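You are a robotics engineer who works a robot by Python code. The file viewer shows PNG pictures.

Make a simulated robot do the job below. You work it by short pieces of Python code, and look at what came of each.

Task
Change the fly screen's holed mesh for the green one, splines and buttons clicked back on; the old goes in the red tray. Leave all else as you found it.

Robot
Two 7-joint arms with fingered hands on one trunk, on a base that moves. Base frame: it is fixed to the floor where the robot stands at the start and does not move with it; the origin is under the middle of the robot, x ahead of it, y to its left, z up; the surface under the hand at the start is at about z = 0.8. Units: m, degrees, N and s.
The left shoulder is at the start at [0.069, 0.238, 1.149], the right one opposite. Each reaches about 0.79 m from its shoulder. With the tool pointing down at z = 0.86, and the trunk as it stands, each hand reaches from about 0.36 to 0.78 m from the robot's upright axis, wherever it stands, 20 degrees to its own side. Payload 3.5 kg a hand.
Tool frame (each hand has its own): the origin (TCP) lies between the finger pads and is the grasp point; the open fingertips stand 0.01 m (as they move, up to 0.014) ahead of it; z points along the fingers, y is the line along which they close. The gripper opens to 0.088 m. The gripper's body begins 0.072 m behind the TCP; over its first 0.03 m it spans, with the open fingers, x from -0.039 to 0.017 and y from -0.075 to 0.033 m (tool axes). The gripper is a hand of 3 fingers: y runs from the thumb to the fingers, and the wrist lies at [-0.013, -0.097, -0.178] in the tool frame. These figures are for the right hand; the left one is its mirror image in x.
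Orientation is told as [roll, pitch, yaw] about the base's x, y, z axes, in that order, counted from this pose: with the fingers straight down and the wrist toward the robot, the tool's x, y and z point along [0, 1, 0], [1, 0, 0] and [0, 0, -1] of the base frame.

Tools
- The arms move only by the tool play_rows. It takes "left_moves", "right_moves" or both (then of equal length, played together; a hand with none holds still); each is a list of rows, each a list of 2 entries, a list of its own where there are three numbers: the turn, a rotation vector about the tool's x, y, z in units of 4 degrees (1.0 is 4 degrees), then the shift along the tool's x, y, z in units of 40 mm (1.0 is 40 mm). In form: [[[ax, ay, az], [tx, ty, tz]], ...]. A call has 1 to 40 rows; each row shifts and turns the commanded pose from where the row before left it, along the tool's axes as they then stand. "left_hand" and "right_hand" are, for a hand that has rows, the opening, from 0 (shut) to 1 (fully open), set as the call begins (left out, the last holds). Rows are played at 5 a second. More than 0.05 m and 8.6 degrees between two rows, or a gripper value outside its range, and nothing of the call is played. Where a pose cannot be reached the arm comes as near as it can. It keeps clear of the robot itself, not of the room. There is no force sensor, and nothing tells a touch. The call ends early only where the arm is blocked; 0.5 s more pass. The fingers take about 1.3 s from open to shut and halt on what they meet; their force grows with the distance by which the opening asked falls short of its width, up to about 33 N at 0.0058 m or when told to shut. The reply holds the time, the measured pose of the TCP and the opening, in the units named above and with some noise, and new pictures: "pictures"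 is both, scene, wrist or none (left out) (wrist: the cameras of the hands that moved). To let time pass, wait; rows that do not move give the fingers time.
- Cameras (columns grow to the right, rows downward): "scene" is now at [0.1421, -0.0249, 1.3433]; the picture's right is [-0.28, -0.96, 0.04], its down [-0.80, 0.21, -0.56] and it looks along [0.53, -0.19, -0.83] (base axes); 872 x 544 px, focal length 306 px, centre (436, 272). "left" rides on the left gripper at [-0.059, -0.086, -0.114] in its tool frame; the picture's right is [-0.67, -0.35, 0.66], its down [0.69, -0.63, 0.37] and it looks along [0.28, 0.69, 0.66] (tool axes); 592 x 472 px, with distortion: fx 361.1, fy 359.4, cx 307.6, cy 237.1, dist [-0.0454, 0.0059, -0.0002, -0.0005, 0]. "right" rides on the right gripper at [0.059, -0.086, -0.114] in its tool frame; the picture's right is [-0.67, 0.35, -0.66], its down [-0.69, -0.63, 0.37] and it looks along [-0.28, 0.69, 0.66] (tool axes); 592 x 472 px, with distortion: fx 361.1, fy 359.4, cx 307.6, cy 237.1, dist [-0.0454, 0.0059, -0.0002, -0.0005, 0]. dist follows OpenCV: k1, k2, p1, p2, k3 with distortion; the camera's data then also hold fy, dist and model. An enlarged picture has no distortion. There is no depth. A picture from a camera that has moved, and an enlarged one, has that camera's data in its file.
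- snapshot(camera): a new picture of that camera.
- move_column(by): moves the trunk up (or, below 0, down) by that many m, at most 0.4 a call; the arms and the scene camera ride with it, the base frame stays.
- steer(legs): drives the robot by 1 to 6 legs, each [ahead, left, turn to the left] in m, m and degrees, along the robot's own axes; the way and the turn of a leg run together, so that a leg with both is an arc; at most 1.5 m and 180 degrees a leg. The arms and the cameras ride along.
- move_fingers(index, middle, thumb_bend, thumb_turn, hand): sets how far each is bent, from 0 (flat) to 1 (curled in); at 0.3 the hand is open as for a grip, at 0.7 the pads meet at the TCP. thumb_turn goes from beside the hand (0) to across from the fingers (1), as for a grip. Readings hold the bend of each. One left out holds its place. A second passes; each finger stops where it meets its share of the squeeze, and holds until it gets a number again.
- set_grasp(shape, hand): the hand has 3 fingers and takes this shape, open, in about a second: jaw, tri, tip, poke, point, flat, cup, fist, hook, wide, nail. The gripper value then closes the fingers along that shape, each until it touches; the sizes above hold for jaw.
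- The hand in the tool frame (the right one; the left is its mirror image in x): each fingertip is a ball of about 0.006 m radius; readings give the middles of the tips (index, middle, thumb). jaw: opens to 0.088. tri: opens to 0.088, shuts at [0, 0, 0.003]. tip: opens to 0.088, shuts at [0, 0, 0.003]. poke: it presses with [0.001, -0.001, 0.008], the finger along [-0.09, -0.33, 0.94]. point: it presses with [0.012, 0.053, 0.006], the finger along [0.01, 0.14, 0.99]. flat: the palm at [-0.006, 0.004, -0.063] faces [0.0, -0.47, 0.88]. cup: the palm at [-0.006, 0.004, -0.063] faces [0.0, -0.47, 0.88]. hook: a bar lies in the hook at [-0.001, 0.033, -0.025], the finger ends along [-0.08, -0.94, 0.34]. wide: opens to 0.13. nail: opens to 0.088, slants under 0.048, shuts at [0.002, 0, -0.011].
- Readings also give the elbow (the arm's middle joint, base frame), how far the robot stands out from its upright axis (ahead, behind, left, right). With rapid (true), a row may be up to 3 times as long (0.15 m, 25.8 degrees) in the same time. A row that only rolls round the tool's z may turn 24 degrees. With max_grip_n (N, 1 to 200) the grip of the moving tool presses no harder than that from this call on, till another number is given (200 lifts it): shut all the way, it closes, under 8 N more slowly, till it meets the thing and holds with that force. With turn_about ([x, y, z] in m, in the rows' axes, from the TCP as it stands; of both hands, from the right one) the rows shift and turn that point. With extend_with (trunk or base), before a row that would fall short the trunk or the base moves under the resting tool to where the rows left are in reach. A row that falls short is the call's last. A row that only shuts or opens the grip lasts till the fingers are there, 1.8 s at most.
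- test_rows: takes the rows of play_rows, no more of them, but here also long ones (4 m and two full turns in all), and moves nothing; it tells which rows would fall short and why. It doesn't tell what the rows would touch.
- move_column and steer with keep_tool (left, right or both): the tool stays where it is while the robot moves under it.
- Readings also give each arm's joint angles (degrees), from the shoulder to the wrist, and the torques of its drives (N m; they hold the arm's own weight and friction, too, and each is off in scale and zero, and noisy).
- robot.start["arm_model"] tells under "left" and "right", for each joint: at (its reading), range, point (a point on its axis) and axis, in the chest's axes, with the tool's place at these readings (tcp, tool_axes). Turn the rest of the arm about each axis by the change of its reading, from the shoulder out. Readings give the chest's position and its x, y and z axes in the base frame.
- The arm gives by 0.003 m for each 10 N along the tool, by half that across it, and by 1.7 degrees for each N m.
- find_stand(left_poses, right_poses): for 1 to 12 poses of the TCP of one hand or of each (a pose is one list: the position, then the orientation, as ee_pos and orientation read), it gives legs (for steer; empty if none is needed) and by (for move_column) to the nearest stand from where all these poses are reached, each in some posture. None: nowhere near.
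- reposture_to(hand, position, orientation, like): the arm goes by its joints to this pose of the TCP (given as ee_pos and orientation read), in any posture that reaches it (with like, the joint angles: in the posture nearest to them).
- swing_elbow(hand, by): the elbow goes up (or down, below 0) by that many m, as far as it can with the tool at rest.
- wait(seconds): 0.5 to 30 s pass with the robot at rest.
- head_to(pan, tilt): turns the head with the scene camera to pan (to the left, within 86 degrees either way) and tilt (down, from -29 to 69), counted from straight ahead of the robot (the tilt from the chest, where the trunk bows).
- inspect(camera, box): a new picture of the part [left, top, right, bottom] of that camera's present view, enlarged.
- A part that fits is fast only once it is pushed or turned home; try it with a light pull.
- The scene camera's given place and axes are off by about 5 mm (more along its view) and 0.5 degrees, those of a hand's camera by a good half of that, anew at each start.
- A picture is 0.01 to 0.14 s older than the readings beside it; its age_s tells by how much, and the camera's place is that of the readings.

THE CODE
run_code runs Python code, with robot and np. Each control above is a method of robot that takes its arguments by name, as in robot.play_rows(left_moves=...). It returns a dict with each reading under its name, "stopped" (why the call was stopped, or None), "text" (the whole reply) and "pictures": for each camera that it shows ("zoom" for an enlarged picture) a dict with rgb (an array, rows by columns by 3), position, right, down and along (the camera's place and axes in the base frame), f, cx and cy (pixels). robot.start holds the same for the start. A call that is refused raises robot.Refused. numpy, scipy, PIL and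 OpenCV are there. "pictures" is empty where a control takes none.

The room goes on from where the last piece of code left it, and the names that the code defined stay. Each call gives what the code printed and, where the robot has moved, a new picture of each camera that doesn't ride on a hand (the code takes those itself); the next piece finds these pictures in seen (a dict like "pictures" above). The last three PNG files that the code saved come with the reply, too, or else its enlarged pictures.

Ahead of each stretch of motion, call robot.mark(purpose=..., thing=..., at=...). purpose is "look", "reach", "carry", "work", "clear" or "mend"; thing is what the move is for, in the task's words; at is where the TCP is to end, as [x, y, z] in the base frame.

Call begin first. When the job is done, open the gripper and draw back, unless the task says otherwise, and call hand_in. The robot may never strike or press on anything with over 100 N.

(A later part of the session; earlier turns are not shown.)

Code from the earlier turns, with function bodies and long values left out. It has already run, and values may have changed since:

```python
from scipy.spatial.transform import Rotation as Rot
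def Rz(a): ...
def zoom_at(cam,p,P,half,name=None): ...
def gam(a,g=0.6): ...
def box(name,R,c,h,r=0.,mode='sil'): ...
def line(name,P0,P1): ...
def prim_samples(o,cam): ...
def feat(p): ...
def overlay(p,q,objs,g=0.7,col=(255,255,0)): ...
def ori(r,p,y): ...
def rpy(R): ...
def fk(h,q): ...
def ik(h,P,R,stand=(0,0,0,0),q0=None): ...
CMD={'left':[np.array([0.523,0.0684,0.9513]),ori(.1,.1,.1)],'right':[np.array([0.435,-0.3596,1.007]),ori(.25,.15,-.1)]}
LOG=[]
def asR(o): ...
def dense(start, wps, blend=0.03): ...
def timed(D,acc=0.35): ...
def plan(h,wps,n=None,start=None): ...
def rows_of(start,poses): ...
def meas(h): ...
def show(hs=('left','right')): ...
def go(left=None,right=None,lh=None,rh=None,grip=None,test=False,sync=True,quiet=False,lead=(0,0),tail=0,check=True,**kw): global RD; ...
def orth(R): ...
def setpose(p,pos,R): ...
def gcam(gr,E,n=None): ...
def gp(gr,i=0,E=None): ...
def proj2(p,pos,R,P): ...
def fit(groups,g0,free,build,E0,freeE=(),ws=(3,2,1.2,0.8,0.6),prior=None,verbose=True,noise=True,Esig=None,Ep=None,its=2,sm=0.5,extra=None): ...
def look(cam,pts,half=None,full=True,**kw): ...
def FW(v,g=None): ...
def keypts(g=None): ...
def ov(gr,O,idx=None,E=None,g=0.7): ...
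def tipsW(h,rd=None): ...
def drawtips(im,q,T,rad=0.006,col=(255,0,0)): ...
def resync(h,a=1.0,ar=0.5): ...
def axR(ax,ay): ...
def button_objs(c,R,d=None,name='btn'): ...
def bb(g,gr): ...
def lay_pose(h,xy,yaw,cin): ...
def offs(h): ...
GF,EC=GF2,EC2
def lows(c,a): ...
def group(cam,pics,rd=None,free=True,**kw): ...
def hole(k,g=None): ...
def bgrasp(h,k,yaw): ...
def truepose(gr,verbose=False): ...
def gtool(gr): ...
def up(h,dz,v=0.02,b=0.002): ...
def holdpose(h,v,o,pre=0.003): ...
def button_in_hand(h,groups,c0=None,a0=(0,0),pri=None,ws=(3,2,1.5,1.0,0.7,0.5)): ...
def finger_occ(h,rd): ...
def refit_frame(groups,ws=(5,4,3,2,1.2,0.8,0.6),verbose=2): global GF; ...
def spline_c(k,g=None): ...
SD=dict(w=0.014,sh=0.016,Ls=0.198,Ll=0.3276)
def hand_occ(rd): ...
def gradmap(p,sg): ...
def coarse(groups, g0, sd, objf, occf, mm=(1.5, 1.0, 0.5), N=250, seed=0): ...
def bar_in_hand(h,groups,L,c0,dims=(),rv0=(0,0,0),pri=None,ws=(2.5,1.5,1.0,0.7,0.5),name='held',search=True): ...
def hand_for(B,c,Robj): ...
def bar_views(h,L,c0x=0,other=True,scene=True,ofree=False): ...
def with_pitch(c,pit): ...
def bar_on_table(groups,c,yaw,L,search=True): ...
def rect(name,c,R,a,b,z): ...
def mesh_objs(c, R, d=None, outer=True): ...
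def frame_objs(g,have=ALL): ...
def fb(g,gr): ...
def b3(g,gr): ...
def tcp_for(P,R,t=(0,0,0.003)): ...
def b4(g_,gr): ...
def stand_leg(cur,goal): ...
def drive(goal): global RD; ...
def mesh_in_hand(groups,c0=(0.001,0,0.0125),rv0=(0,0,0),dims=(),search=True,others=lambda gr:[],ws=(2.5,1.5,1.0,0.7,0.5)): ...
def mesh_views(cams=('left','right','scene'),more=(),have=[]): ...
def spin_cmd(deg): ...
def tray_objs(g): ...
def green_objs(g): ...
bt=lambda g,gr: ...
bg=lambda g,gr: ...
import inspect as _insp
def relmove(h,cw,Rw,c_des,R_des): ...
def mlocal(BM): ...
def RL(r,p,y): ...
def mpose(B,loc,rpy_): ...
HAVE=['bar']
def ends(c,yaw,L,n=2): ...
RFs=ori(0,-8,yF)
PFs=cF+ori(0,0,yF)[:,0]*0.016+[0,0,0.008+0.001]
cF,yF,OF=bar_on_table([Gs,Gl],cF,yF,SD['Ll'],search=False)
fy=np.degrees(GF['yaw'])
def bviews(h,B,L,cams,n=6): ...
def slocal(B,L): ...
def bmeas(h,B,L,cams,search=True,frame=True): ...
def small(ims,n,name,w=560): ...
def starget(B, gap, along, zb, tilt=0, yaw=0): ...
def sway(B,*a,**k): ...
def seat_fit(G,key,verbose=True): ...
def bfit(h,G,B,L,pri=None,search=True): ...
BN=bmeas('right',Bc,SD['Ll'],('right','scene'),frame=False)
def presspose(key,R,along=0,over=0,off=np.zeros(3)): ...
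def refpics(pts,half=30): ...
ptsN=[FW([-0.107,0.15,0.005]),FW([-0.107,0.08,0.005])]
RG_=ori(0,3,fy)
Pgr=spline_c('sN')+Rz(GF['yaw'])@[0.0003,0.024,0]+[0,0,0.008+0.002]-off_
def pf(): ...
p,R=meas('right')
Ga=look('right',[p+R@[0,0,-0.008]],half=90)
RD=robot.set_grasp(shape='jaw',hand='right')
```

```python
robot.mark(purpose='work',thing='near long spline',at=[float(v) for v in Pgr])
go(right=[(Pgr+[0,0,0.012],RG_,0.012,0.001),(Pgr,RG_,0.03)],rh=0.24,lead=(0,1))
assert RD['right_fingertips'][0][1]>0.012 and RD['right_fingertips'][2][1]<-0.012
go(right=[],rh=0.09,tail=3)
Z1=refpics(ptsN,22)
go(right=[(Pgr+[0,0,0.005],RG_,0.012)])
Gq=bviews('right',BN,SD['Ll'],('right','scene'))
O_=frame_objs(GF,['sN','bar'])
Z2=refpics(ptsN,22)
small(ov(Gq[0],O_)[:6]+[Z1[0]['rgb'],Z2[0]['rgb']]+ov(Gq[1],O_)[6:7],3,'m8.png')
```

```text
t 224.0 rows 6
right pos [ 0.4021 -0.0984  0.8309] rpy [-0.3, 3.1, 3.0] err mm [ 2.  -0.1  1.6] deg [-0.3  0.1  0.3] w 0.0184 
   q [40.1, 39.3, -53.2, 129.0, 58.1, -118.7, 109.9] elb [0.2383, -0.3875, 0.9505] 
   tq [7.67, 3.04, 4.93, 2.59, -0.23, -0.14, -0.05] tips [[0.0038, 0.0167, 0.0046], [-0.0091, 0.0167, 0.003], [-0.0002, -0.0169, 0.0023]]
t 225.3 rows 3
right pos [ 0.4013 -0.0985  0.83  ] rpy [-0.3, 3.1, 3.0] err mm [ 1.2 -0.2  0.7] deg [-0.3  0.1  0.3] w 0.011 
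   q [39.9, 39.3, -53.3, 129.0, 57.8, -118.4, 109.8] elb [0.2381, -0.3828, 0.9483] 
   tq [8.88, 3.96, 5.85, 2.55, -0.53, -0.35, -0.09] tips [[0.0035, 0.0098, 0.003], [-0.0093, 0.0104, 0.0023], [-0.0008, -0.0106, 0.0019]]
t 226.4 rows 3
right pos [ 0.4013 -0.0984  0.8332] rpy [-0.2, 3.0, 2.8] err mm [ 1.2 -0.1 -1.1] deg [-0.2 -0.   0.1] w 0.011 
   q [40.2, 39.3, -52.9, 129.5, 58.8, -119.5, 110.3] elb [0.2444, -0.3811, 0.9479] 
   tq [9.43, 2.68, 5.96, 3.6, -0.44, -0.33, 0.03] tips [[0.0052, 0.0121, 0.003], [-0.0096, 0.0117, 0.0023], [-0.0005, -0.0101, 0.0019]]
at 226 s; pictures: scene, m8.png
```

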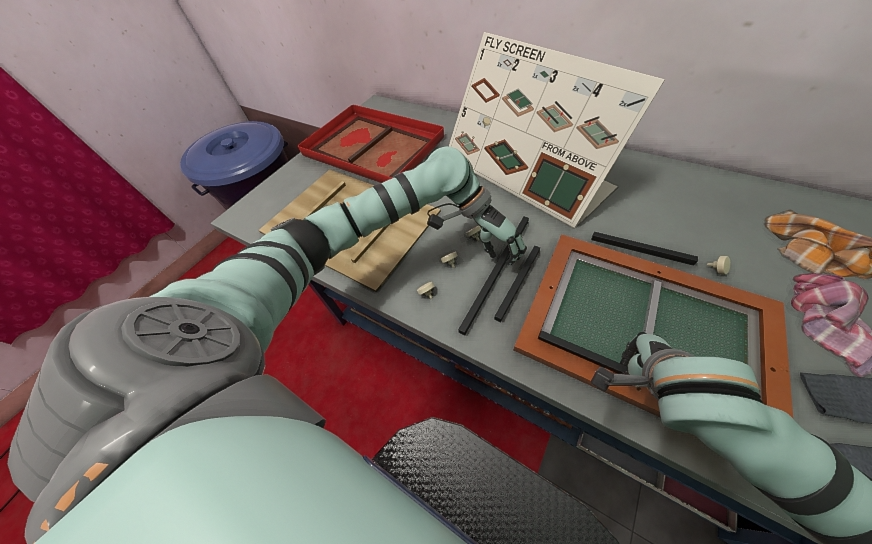

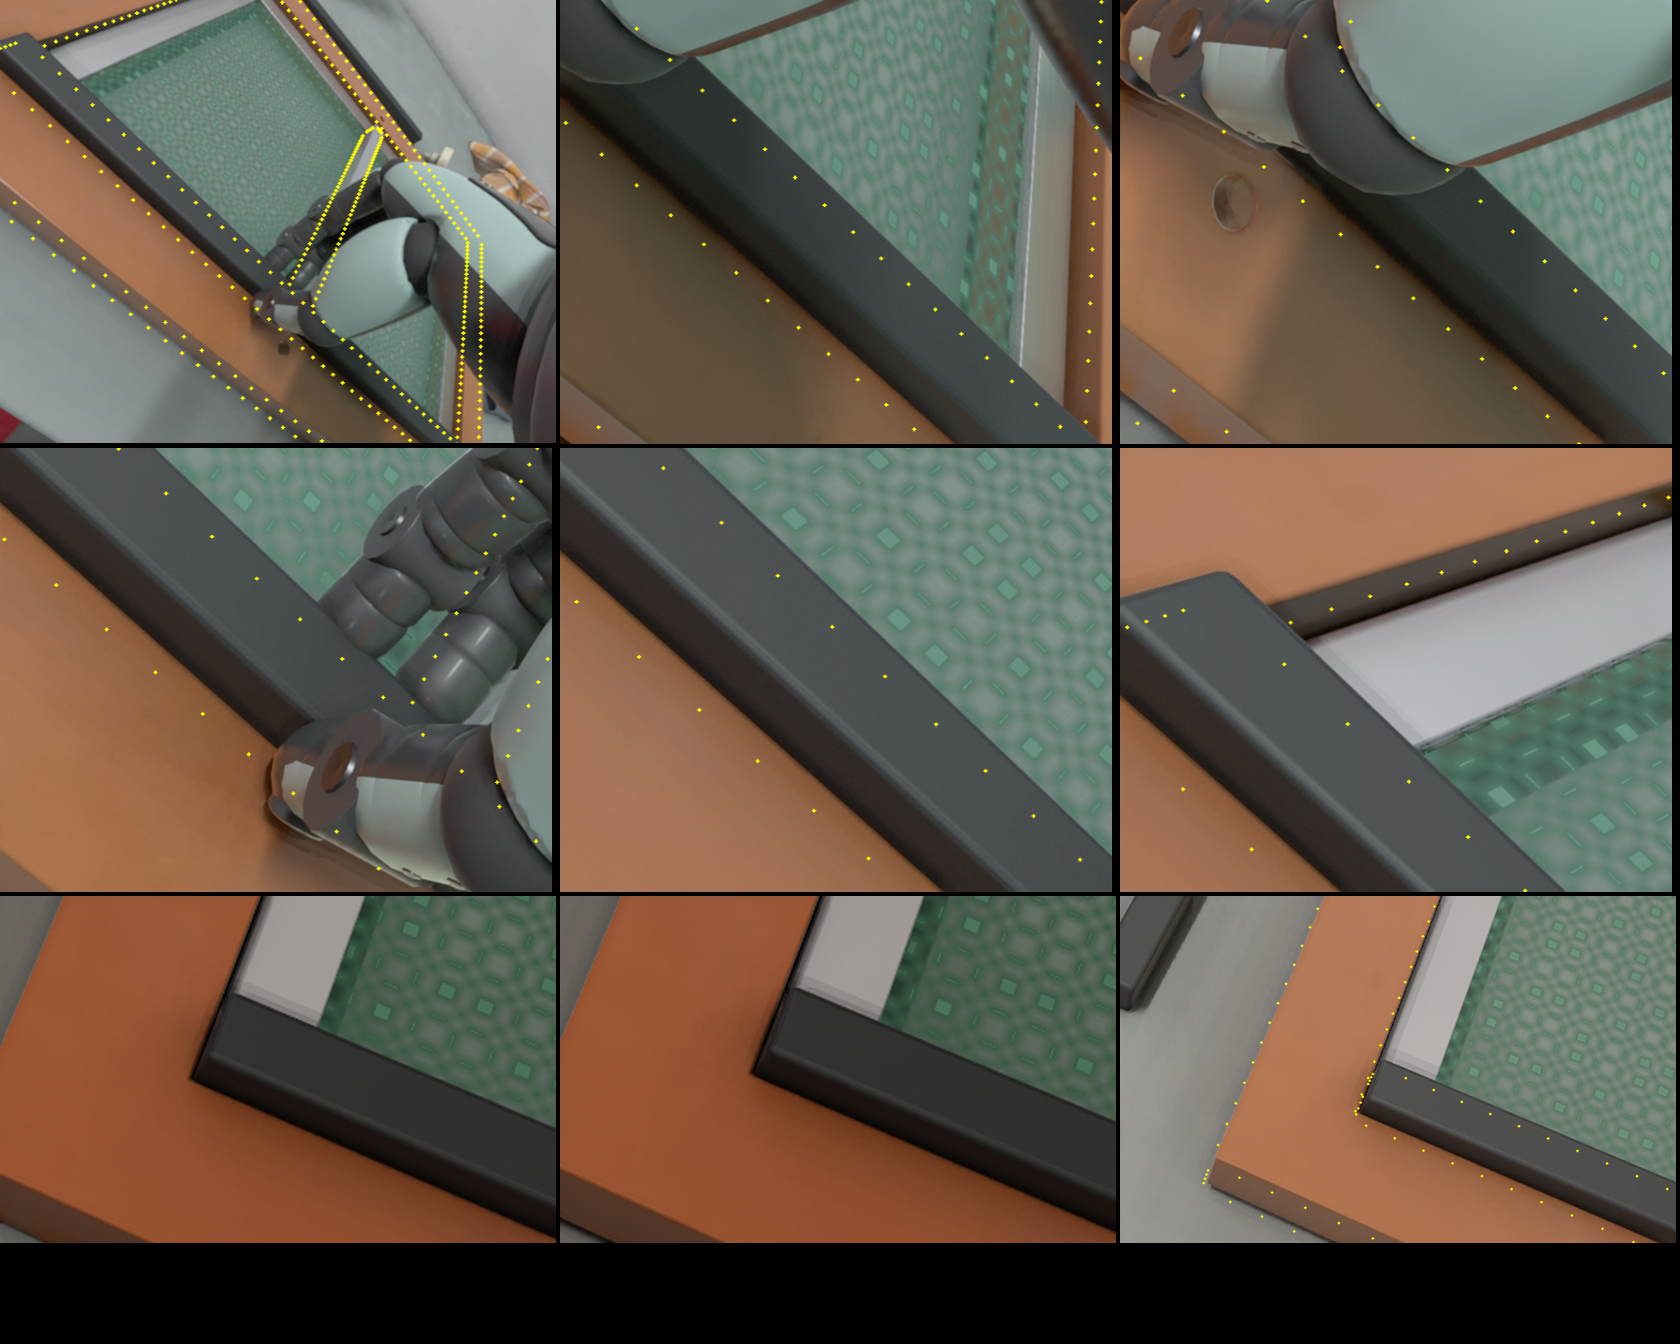

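```python
def xform(O,Rm,c0,t):
    out=[]
    for o in O:
        o=dict(o)
        for k,v in o.items():
            if k=='R': o[k]=Rm@v
            elif k!='h' and isinstance(v,np.ndarray) and v.shape==(3,): o[k]=Rm@(v-c0)+c0+t
        out.append(o)
    return out
def lift_fit(G,key):
    c0=FW([0,0,0]);Rf=Rz(GF['yaw']);hv=list(set(HAVE+[key]))
    def ob(g):
        O=[dict(o,c=o['c']+[0,0,g['pz']]) if o['n']==key else o for o in frame_objs(GF,hv)]
        return xform(O,Rot.from_rotvec(Rf@[g['rx'],g['ry'],g['rz']]).as_matrix(),c0,np.array([g['x'],g['y'],g['z']]))
    def b(g,gr): return ob(g)+hand_occ(gr['rd'])+finger_occ('left',gr['rd'])+finger_occ('right',gr['rd'])
    g,_=fit(G,dict(x=0,y=0,z=0,rx=0,ry=0,rz=0,pz=0),['x','y','z','rx','ry','rz','pz'],b,EC,ws=(5,4,3,2,1.2,0.8,0.6),prior=dict(x=0.002,y=0.002,z=0.004,rx=0.03,ry=0.03,rz=0.01,pz=0.004),verbose=False)
    L={'N':(-1,0),'F':(1,0),'L':(0,1),'R':(0,-1)}[key[1]]
    print(key,'frame up at the part %.1f mm, at the opposite side %.1f; part over its seat %.1f mm'%(*[1000*(g['z']+s*(g['rx']*L[1]*0.17-g['ry']*L[0]*0.12)) for s in(1,-1)],g['pz']*1000),'shift',np.round([g['x']*1000,g['y']*1000],1))
    return g,b(g,G[0])
g_,O_=lift_fit(Gq,'sN');HAVE.append('sN')
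robot.mark(purpose='reach',thing='far long spline',at=[float(v) for v in PFs])
PgF=CMD['left'][0]+[0,0.0002,-0.0172]
go(left=[(PgF,RFs,0.03)],right=[(Pgr+[0,0,0.0005],RG_,0.012)],sync=False)
cF0=np.array(cF);BF0=dict(c=RFs.T@(cF0-(PgF+[0.0004,-0.0006,-0.0018])),R=RFs.T@ori(0,0,yF));print(BF0['c'])
Pt,Rt_=hand_for(BF0,spline_c('sF')+[-0.002,0.003,0.04],ori(-1,0,fy))
robot.mark(purpose='carry',thing='far long spline',at=[float(v) for v in Pt-[0,0,0.04]])
go(left=[(PgF+[0,0,0.055],RFs,0.09,0.02),(Pt+[0,0,0.012],Rt_,0.14,0.01),(Pt,Rt_,0.06)],right=[(Pgr+[0,0,0.04],RG_,0.07,0.02),((0.50,-0.37,0.92),ori(0,0,48),0.16)],lh=0.09,rh=0.24,lead=(5,3),sync=False)
BF0['rv']=Rot.from_matrix(BF0['R']).as_rotvec()+[0,0.03,0];BF0['c']=BF0['c']+[0,0,0.0015]
BF=bmeas('left',BF0,SD['Ll'],('left','scene','right'))
small(ov(BF['G'][0],BF['O'])[:3]+ov(BF['G'][1],BF['O'])[1:7:2]+ov(BF['G'][2],BF['O'])[:3],3,'m8.png')
```

```text
sN frame up at the part 3.4 mm, at the opposite side 0.7; part over its seat -0.1 mm shift [1.1 0.2]
t 228.4 rows 4
left pos [0.5169 0.1693 0.8157] rpy [0.2, -8.2, -88.7] err mm [ 0.6 -1.2 -1.4] deg [-0.2 -0.2  0.2] w 0.0272 
   q [44.8, 43.3, -33.7, 79.9, 119.3, -83.5, -42.2] elb [0.2614, 0.4055, 0.9813] 
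   tq [11.51, 5.92, 5.61, 0.72, 0.28, 0.22, 0.2] tips [[-0.0044, 0.0191, 0.0029], [0.0093, 0.019, 0.0028], [0.0003, -0.0206, 0.0022]]
right pos [ 0.4011 -0.0967  0.8302] rpy [-0.3, 3.1, 3.0] err mm [1.  1.6 0.4] deg [-0.3  0.1  0.3] w 0.0102 
   q [39.9, 39.3, -53.2, 129.1, 57.9, -118.7, 109.9] elb [0.2372, -0.3842, 0.9477] 
   tq [8.06, 3.66, 5.39, 2.62, -0.3, -0.42, -0.04] tips [[0.0039, 0.0111, 0.0027], [-0.0084, 0.0108, 0.0024], [-0.0001, -0.0111, 0.0021]]
[-0.0167 -0.0013  0.0079]
t 235.9 rows 27
left pos [ 0.6126 -0.0937  0.8685] rpy [-1.5, -8.3, 3.3] err mm [ 0.6 -1.3  0.7] deg [-0.5 -0.3  0.3] w 0.0106 
   q [69.6, -1.0, -46.5, 59.2, 32.0, -90.6, 92.1] elb [0.3272, 0.1539, 1.0089] 
   tq [14.08, 0.25, 4.32, 1.3, -0.37, -0.01, 0.19] tips [[-0.0059, 0.01, 0.0027], [0.01, 0.0097, 0.0029], [-0.0004, -0.0101, 0.0021]]
right pos [ 0.5015 -0.3696  0.9208] rpy [0.1, -0.1, 48.1] err mm [1.5 0.4 0.8] deg [0.1 0.  0.1] w 0.0199 
   q [29.4, 73.2, -15.2, 95.6, 116.4, -76.4, -11.6] elb [0.1622, -0.5109, 1.0718] 
   tq [8.1, 10.93, 6.99, 0.57, 0.33, 0.17, -0.02] tips [[0.0049, 0.016, 0.0029], [-0.0085, 0.0166, 0.0034], [-0.0005, -0.0166, 0.0027]]
frame moved mm [0.3 0.3] deg 0.03
n [187, 791, 536] med|e| [0.04, 0.19, 0.19]
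x=-0.0187(0.0002) y=0.0006(0.0004) z=0.0102(0.0005) ax=0.0804(0.0353) ay=0.0551(0.0032) az=-0.0138(0.0022)
centre [ 0.6156 -0.111   0.8597] long axis [-0.0729  0.997   0.0273] up [-0.0614 -0.0318  0.9976] true-cmd [0.6 0.3 1.4]
in hand [-18.7   0.6  10.2] [ 4.6  3.2 -0.8]
centre mm [107.3   0.8  41.1] tilt(+end up) 1.56 yaw(+end out) -1.41 twist(bottom out) 3.6
  end -1 side gap -4.6 end gap 1.9 bottom z 28.6
  end 0 side gap -0.6 end gap - bottom z 33.1
  end 1 side gap 3.5 end gap -0.2 bottom z 37.6
at 236 s; pictures: scene, m8.png
```

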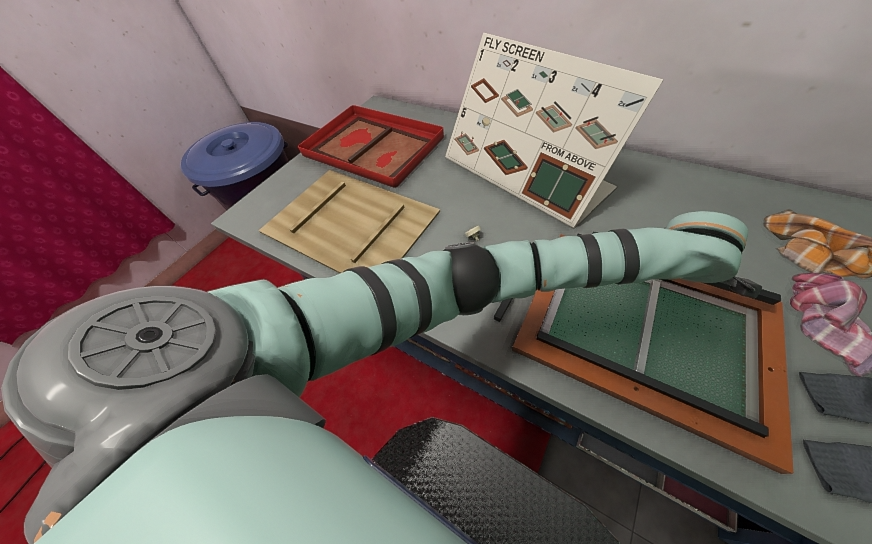

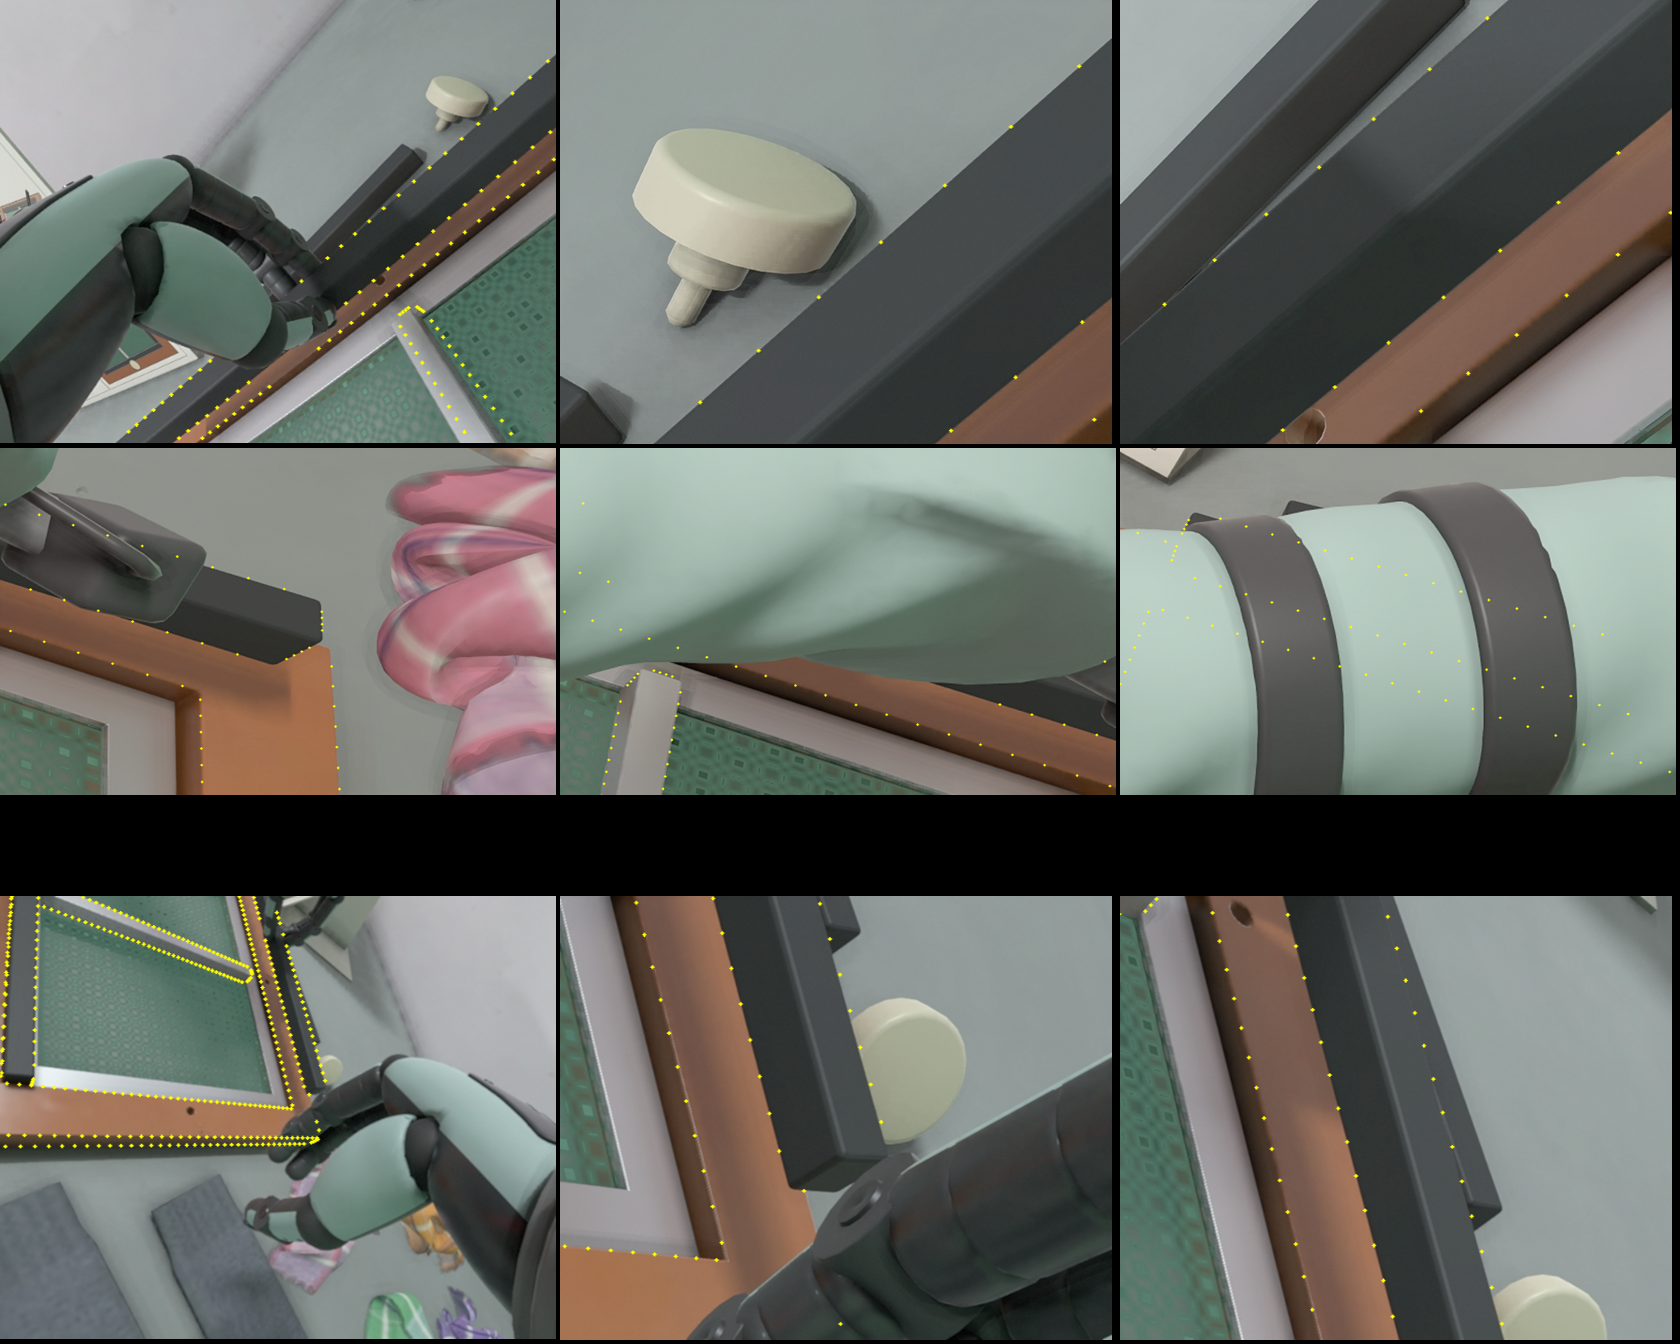

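```python
Bq=dict(BF);Bq['rv']=[0.135,BF['rv'][1],BF['rv'][2]]
BF=bfit('left',BF['G'],Bq,SD['Ll'],pri=dict(ax=0.025),search=False)
Wa=sway(BF,1.8,2.5,17,tilt=2.3,yaw=0.8);Wb=sway(BF,1.5,2.3,6.0,tilt=2.7,yaw=0.8)
print(Wb[0],rpy(Wb[1]))
go(left=[(*Wa,0.05,0.006),(*Wb,0.03)])
BF=bfit('left',bviews('left',BF,SD['Ll'],('left','scene','right')),BF,SD['Ll'],pri=dict(ax=0.025))
small(ov(BF['G'][0],BF['O'])[:3]+ov(BF['G'][1],BF['O'])[1:7:2]+ov(BF['G'][2],BF['O'])[:3],3,'m8.png')
```

```text
n [187, 785, 537] med|e| [0.06, 0.19, 0.2]
x=-0.0188(0.0002) y=0.0010(0.0003) z=0.0108(0.0004) ax=0.1254(0.0229) ay=0.0530(0.0030) az=-0.0137(0.0024)
centre [ 0.6161 -0.111   0.8592] long axis [-0.0714  0.9971  0.0256] up [-0.0168 -0.0268  0.9995] true-cmd [0.5 0.3 1.5]
in hand [-18.8   1.   10.8] [ 7.2  3.  -0.8]
centre mm [107.8   0.8  40.6] tilt(+end up) 1.46 yaw(+end out) -1.33 twist(bottom out) 1.0
  end -1 side gap -4.4 end gap 1.8 bottom z 28.4
  end 0 side gap -0.7 end gap - bottom z 32.6
  end 1 side gap 3.1 end gap -0.1 bottom z 36.8
[ 0.6108 -0.0914  0.8416] [ 0.2093 -6.903   0.6561]
t 237.1 rows 4
left pos [ 0.6112 -0.0934  0.8427] rpy [-0.4, -7.0, 0.9] err mm [ 0.4 -2.   1.1] deg [-0.6 -0.1  0.2] w 0.0099 
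   q [68.7, -1.3, -48.3, 55.9, 31.3, -85.7, 89.0] elb [0.3245, 0.1522, 1.0043] 
   tq [13.81, 0.37, 3.94, 2.16, -0.42, -0.02, 0.23] tips [[-0.0052, 0.0093, 0.0034], [0.01, 0.0097, 0.0029], [-0.0004, -0.0101, 0.0021]]
n [165, 778, 624] med|e| [0.1, 0.19, 0.23]
x=-0.0162(0.0003) y=0.0010(0.0005) z=0.0112(0.0006) ax=0.1155(0.0224) ay=0.0366(0.0048) az=-0.0037(0.0040)
centre [ 0.6151 -0.1101  0.831 ] long axis [-0.0223  0.9993  0.0298] up [-0.0062 -0.0299  0.9995] true-cmd [ 1.6 -2.5  0.3]
in hand [-16.2   1.   11.2] [ 6.6  2.1 -0.2]
centre mm [106.8   1.7  12.3] tilt(+end up) 1.7 yaw(+end out) 1.49 twist(bottom out) 0.4
  end -1 side gap 4.6 end gap 2.8 bottom z -0.5
  end 0 side gap 0.4 end gap - bottom z 4.4
  end 1 side gap -3.9 end gap -1.0 bottom z 9.2
at 237 s; pictures: scene, m8.png
```

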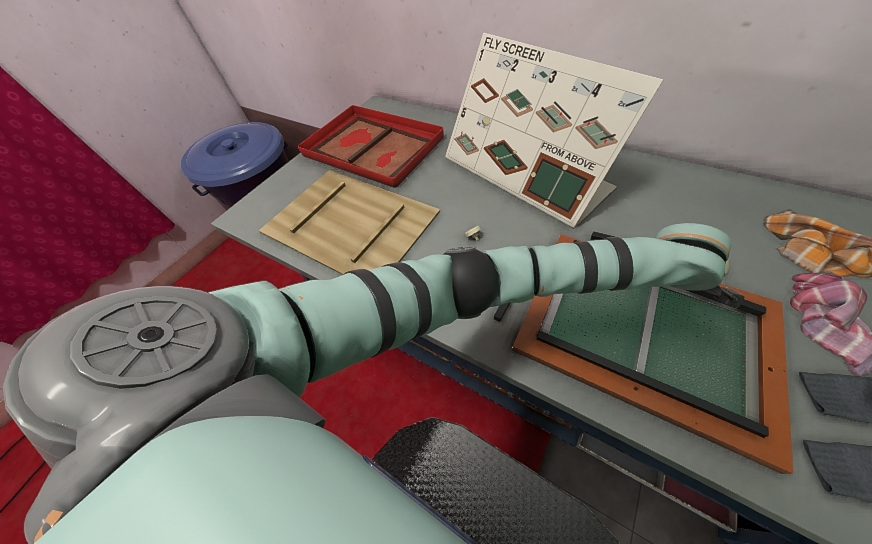

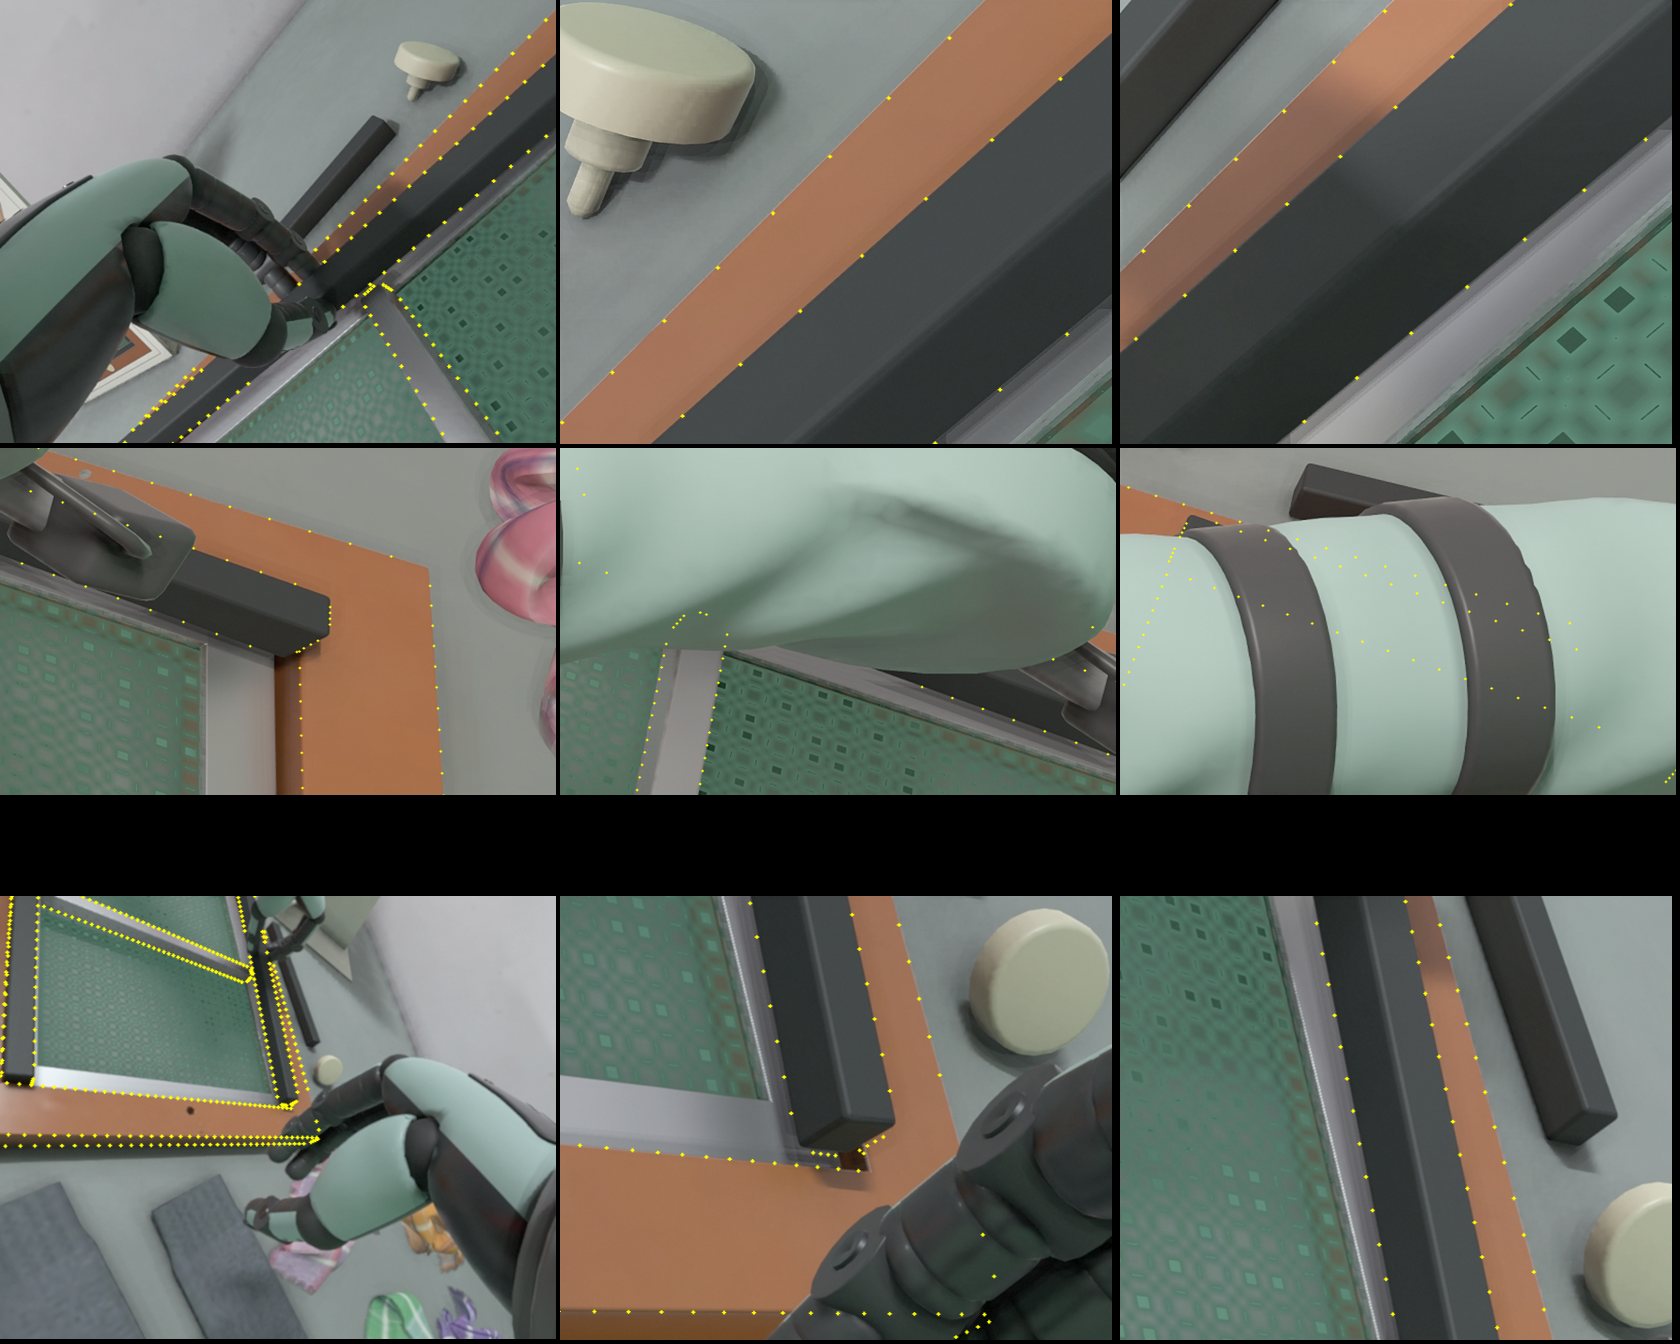

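```python
src=_insp.getsource(prim_samples).replace("n=NS if o['h'][ax]>0.03 else 4","n=NS if o['h'][ax]>0.03 else o.get('ns',12 if o['n'] in('held','tb','sp') else 4)").replace("(0.98 if n>4 else 0.7)","(0.98 if n>20 else 0.75)")
exec(src)
G=BF['G']
for gr in G: gr['n']=np.zeros(6)
e_=BF['cw']-BF['Rw'][:,0]*SD['Ll']/2
for gr in G[1:]:
    z=zoom_at(gr['cam'],gp(gr),e_,28 if gr['cam']=='scene' else 40);feat(z);gr['pics'].append(z)
B0=dict(c=np.array([-0.0175,0.0006,0.0102]),rv=[0.12,0.05,-0.0137])
BF=bar_in_hand('left',G,SD['Ll'],B0['c'],rv0=B0['rv'],search=False,pri=dict(ax=0.025),ws=(4,3,2,1.2,0.8,0.5));BF['G']=G;BF['cmd']=[CMD['left'][0].copy(),CMD['left'][1].copy()]
print(np.round(BF['c']*1000,1),np.round(np.degrees(BF['rv']),1));slocal(BF,SD['Ll'])
small(ov(G[0],BF['O'])[:3]+ov(G[1],BF['O'])[-1:]+ov(G[2],BF['O'])[-1:]+ov(G[2],BF['O'])[3:4],3,'m8.png')
```

```text
n [173, 917, 730] med|e| [0.11, 0.19, 0.2]
x=-0.0156(0.0001) y=0.0003(0.0004) z=0.0103(0.0006) ax=0.0981(0.0201) ay=0.0375(0.0039) az=-0.0043(0.0031)
centre [ 0.6141 -0.1096  0.832 ] long axis [-0.0231  0.9993  0.0306] up [-0.0237 -0.0312  0.9992] true-cmd [ 1.5 -2.6  0.4]
[-15.6   0.3  10.3] [ 5.6  2.1 -0.2]
centre mm [105.9   2.3  13.3] tilt(+end up) 1.75 yaw(+end out) 1.44 twist(bottom out) 1.4
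  end -1 side gap 5.3 end gap 3.4 bottom z 0.3
  end 0 side gap 1.2 end gap - bottom z 5.3
  end 1 side gap -3.0 end gap -1.6 bottom z 10.4
at 237 s; pictures: m8.png
```

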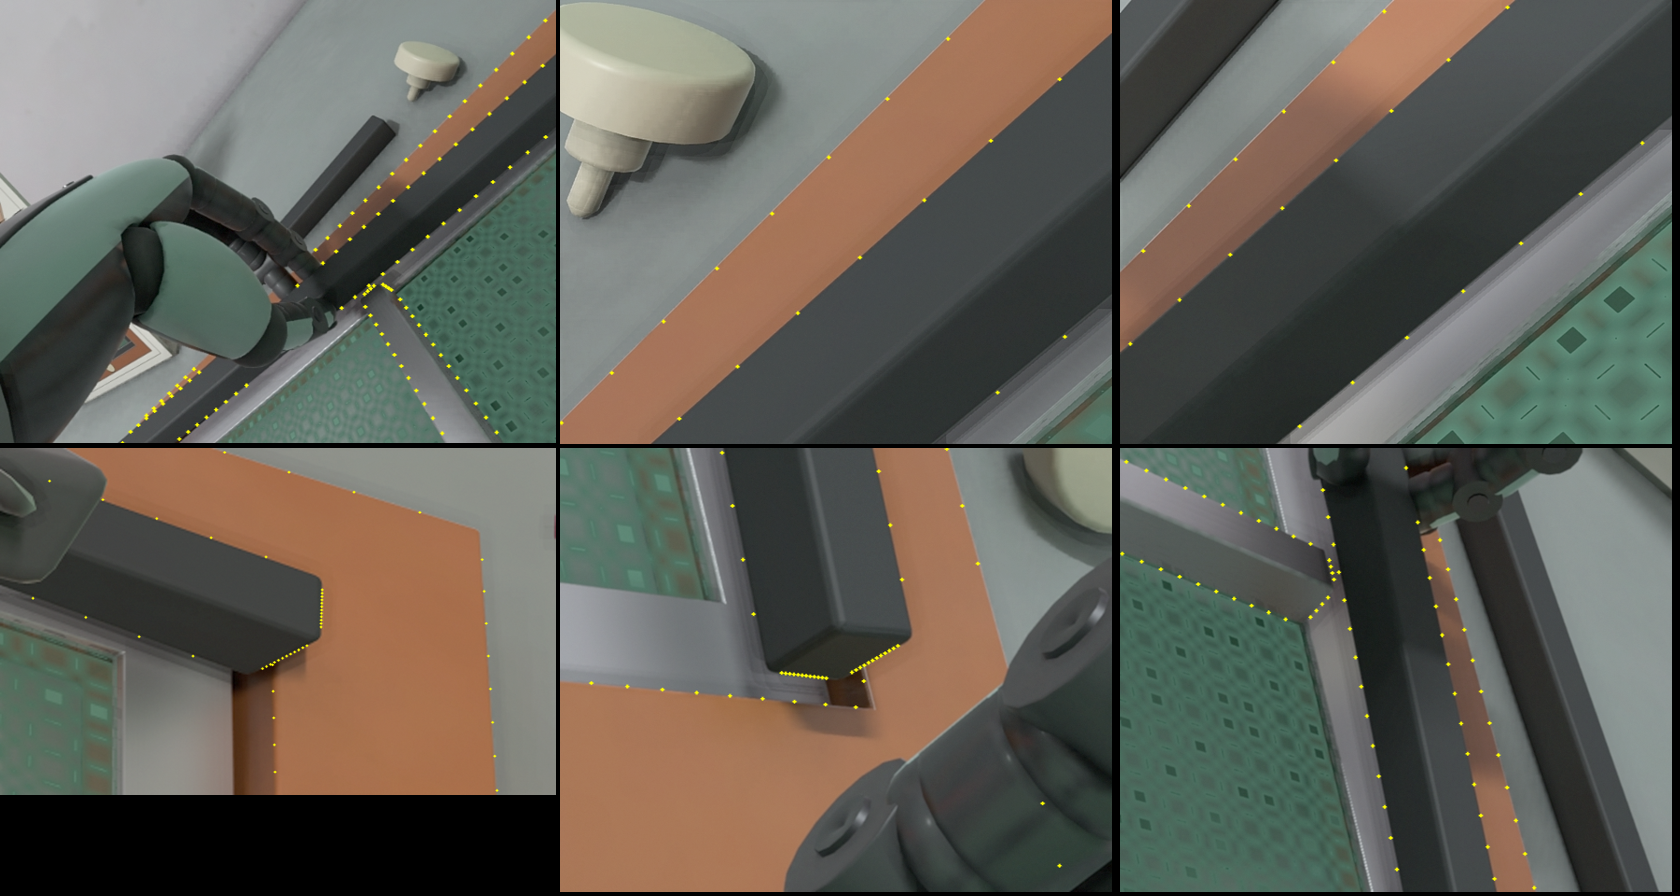

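```python
Ws=[(*sway(BF,1.4,2.0,4.5,tilt=2.7,yaw=0.5),0.012,0.0005),(*sway(BF,1.2,-0.6,2.5,tilt=2.5,yaw=0.0),0.012,0.0004),(*sway(BF,1.0,-0.7,-2.8,tilt=0.9,yaw=-0.1),0.016,0.0004),(*sway(BF,0.6,-0.2,-6.8,tilt=0,yaw=0),0.016)]
go(left=Ws)
def seatcheck(h,B,key,cams,name='m8.png'):
    L=SD['Ll'] if key in('sN','sF') else SD['Ls']
    G=bviews(h,B,L,cams);refit_frame(G,ws=(2,1.2,0.8,0.6),verbose=False)
    g_,O_=seat_fit(G,key);p,R=gtool(G[0]);print('true-cmd',np.round((p-CMD[h][0])*1000,1),'tcp over rim',round((p-FW([0,0,0]))[2]*1000,1))
    O_=frame_objs(GF,HAVE+[key]);ims=[]
    for gr in G: o=ov(gr,O_);ims+=[o[i] for i in (1,min(3,len(o)-1),min(5,len(o)-1))]
    small(ims,3,name);return G,g_
Gp,g_=seatcheck('left',BF,'sF',('left','scene','right'))
```

```text
t 239.5 rows 10
left pos [ 0.6111 -0.096   0.8362] rpy [-1.8, -5.5, 2.7] err mm [-0.4 -2.4  7.2] deg [-0.2  0.   0.4] w 0.0113 
   q [72.8, 0.1, -55.5, 52.4, 38.2, -82.6, 93.8] elb [0.3324, 0.1542, 1.0208] 
   tq [7.37, 0.44, 1.9, -1.47, 1.06, 0.03, 0.07] tips [[-0.004, 0.0098, 0.0027], [0.0093, 0.0109, 0.0034], [0.0003, -0.0096, 0.001]]
frame moved mm [-0.3  0.9] deg -0.01
sF off seat mm: along 0.5 side 0.3 up 0.0; ends up -1.8 1.9
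true-cmd [ 0.8 -2.3  6.6] tcp over rim 17.0
at 239 s; pictures: scene, m8.png
```

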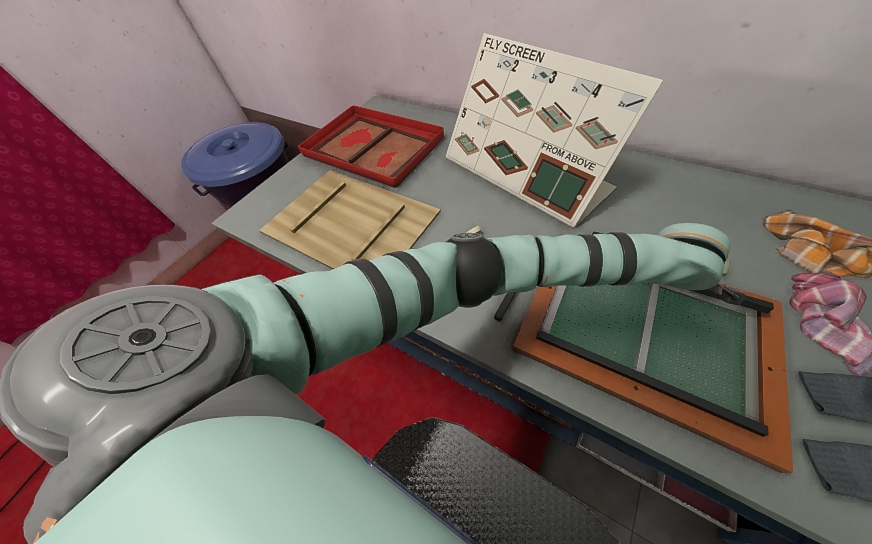

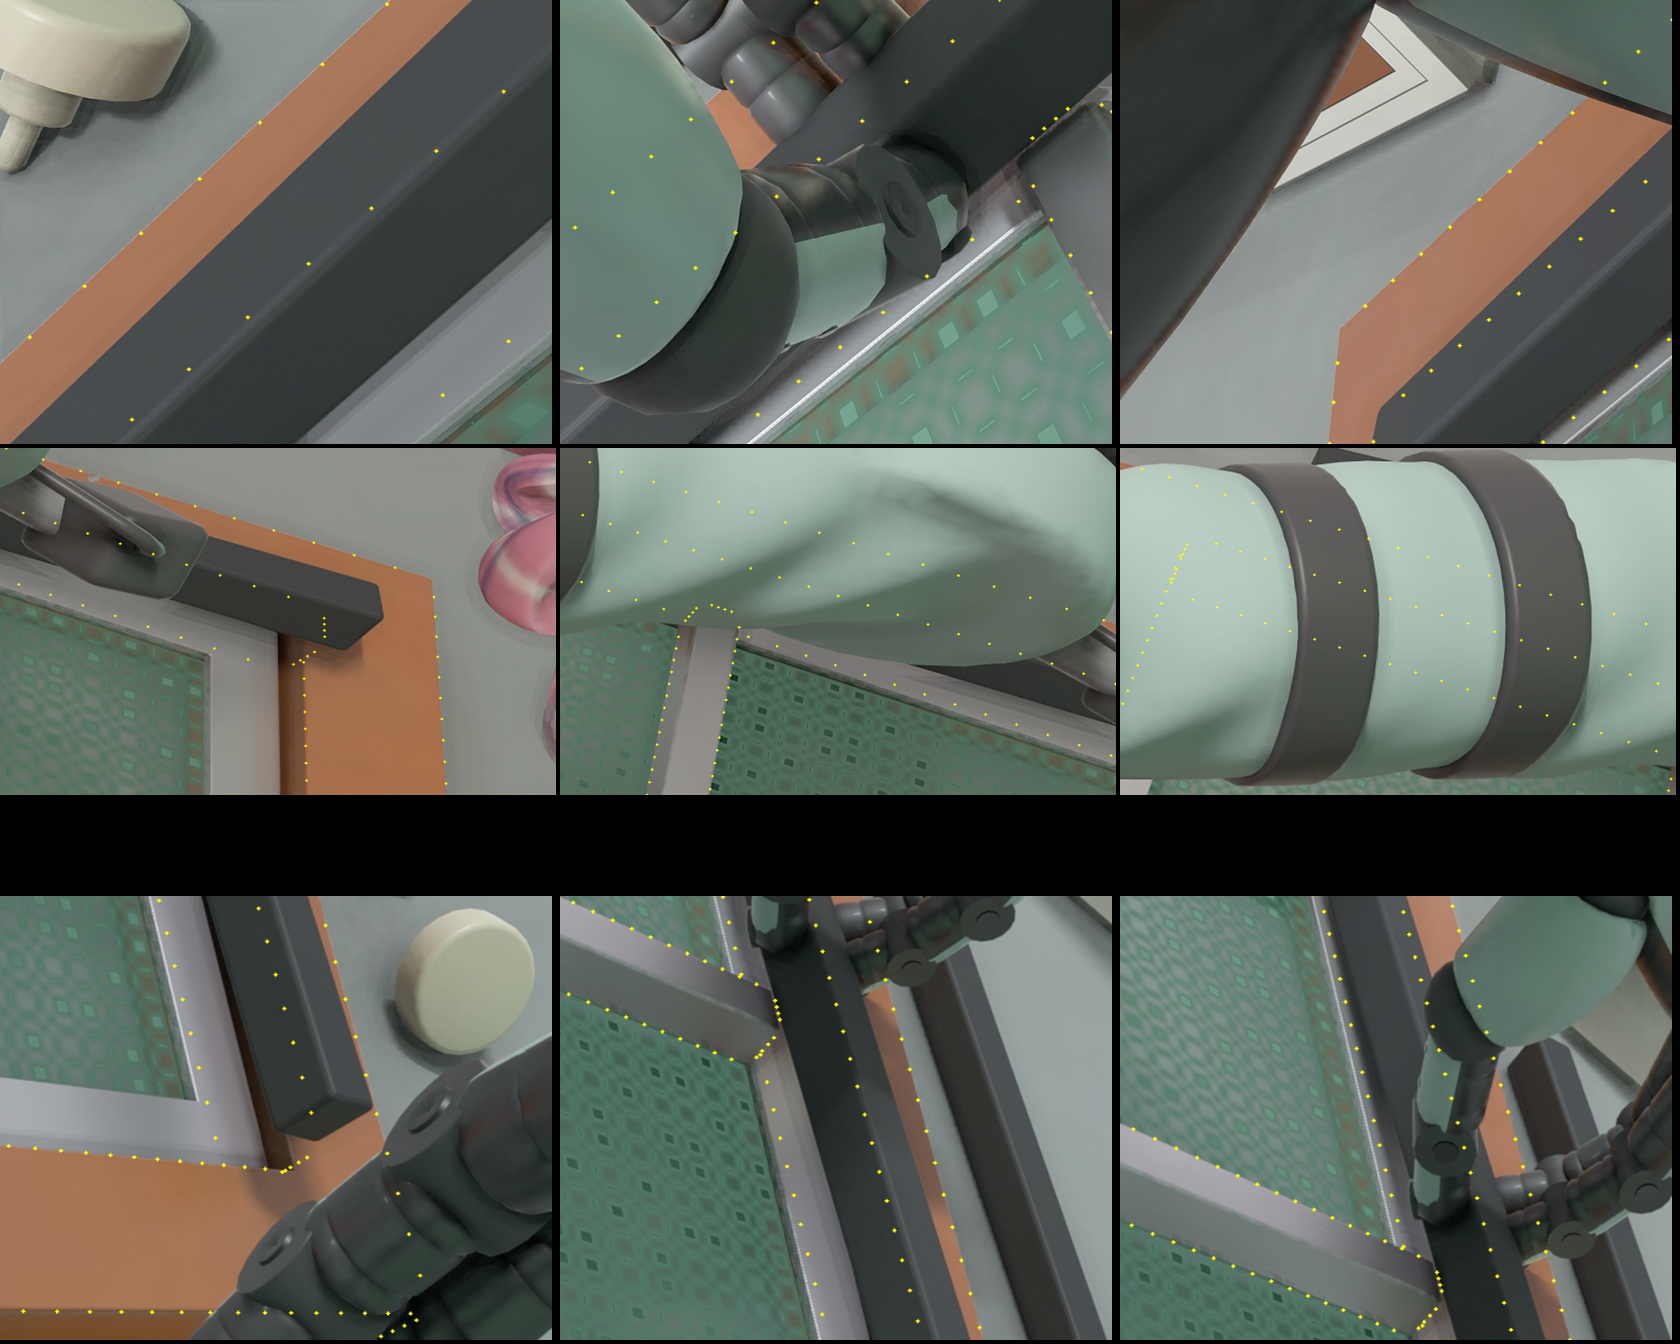

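```python
G=Gp
for gr in G: gr['n']=np.zeros(6)
def manual_fit(h,G,c0,rv0,L,sd,pri=None):
    gr0=G[0];g0=dict(x=c0[0],y=c0[1],z=c0[2],ax=rv0[0],ay=rv0[1],az=rv0[2])
    def ob(g): p,R=gtool(gr0);return [box('held',R@Rot.from_rotvec([g['ax'],g['ay'],g['az']]).as_matrix(),p+R@[g['x'],g['y'],g['z']],[L/2,0.007,0.008],0.0012)]
    g=coarse(G,g0,sd,ob,lambda gr:finger_occ(h,gr['rd'])+hand_occ(gr['rd']),mm=(3,1.5,1,0.5),N=300)
    return bfit(h,G,dict(c=[g['x'],g['y'],g['z']],rv=[g['ax'],g['ay'],g['az']]),L,pri=pri,search=False)
refit_frame(G,ws=(2,1.2,0.8,0.6),verbose=2)
BX=manual_fit('left',G,[-0.0156,0.0003,0.009],[0.1,-0.01,-0.03],SD['Ll'],dict(x=0.002,y=0.001,z=0.001,ax=0.05,ay=0.03,az=0.03),pri=dict(ax=0.05))
small(ov(G[0],BX['O'])[:6]+ov(G[1],BX['O'])[1:2]+ov(G[2],BX['O'])[1:4:2],3,'m8.png')
```

```text
n [132, 689, 506] med|e| [0.15, 0.22, 0.23]
cx=0.5082(0.0004) cy=-0.1160(0.0004) yaw=0.0481(0.0010)
left [ 0.45 -0.43 -0.7 ] [-0.06  0.02  0.01]
scene [-0.32  0.4  -0.  ] [0.05 0.03 0.01]
right [ 0.18 -0.36  0.36] [-0.04  0.01  0.06]
frame moved mm [-0.  0.] deg -0.01
n [194, 815, 694] med|e| [0.1, 0.2, 0.19]
x=-0.0154(0.0001) y=0.0006(0.0004) z=0.0072(0.0004) ax=0.2462(0.0258) ay=-0.0367(0.0028) az=0.0229(0.0029)
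centre [ 0.6144 -0.1115  0.829 ] long axis [-0.0228  0.9973 -0.0695] up [0.1468 0.0721 0.9865] true-cmd [ 0.9 -2.3  6.6]
in hand [-15.4   0.6   7.2] [14.1 -2.1  1.3]
centre mm [106.3  -0.5  10.4] tilt(+end up) -3.98 yaw(+end out) 1.44 twist(bottom out) -8.6
  end -1 side gap 6.3 end gap 0.2 bottom z 13.9
  end 0 side gap 2.2 end gap - bottom z 2.5
  end 1 side gap -1.9 end gap 2.3 bottom z -8.9
at 239 s; pictures: m8.png
```

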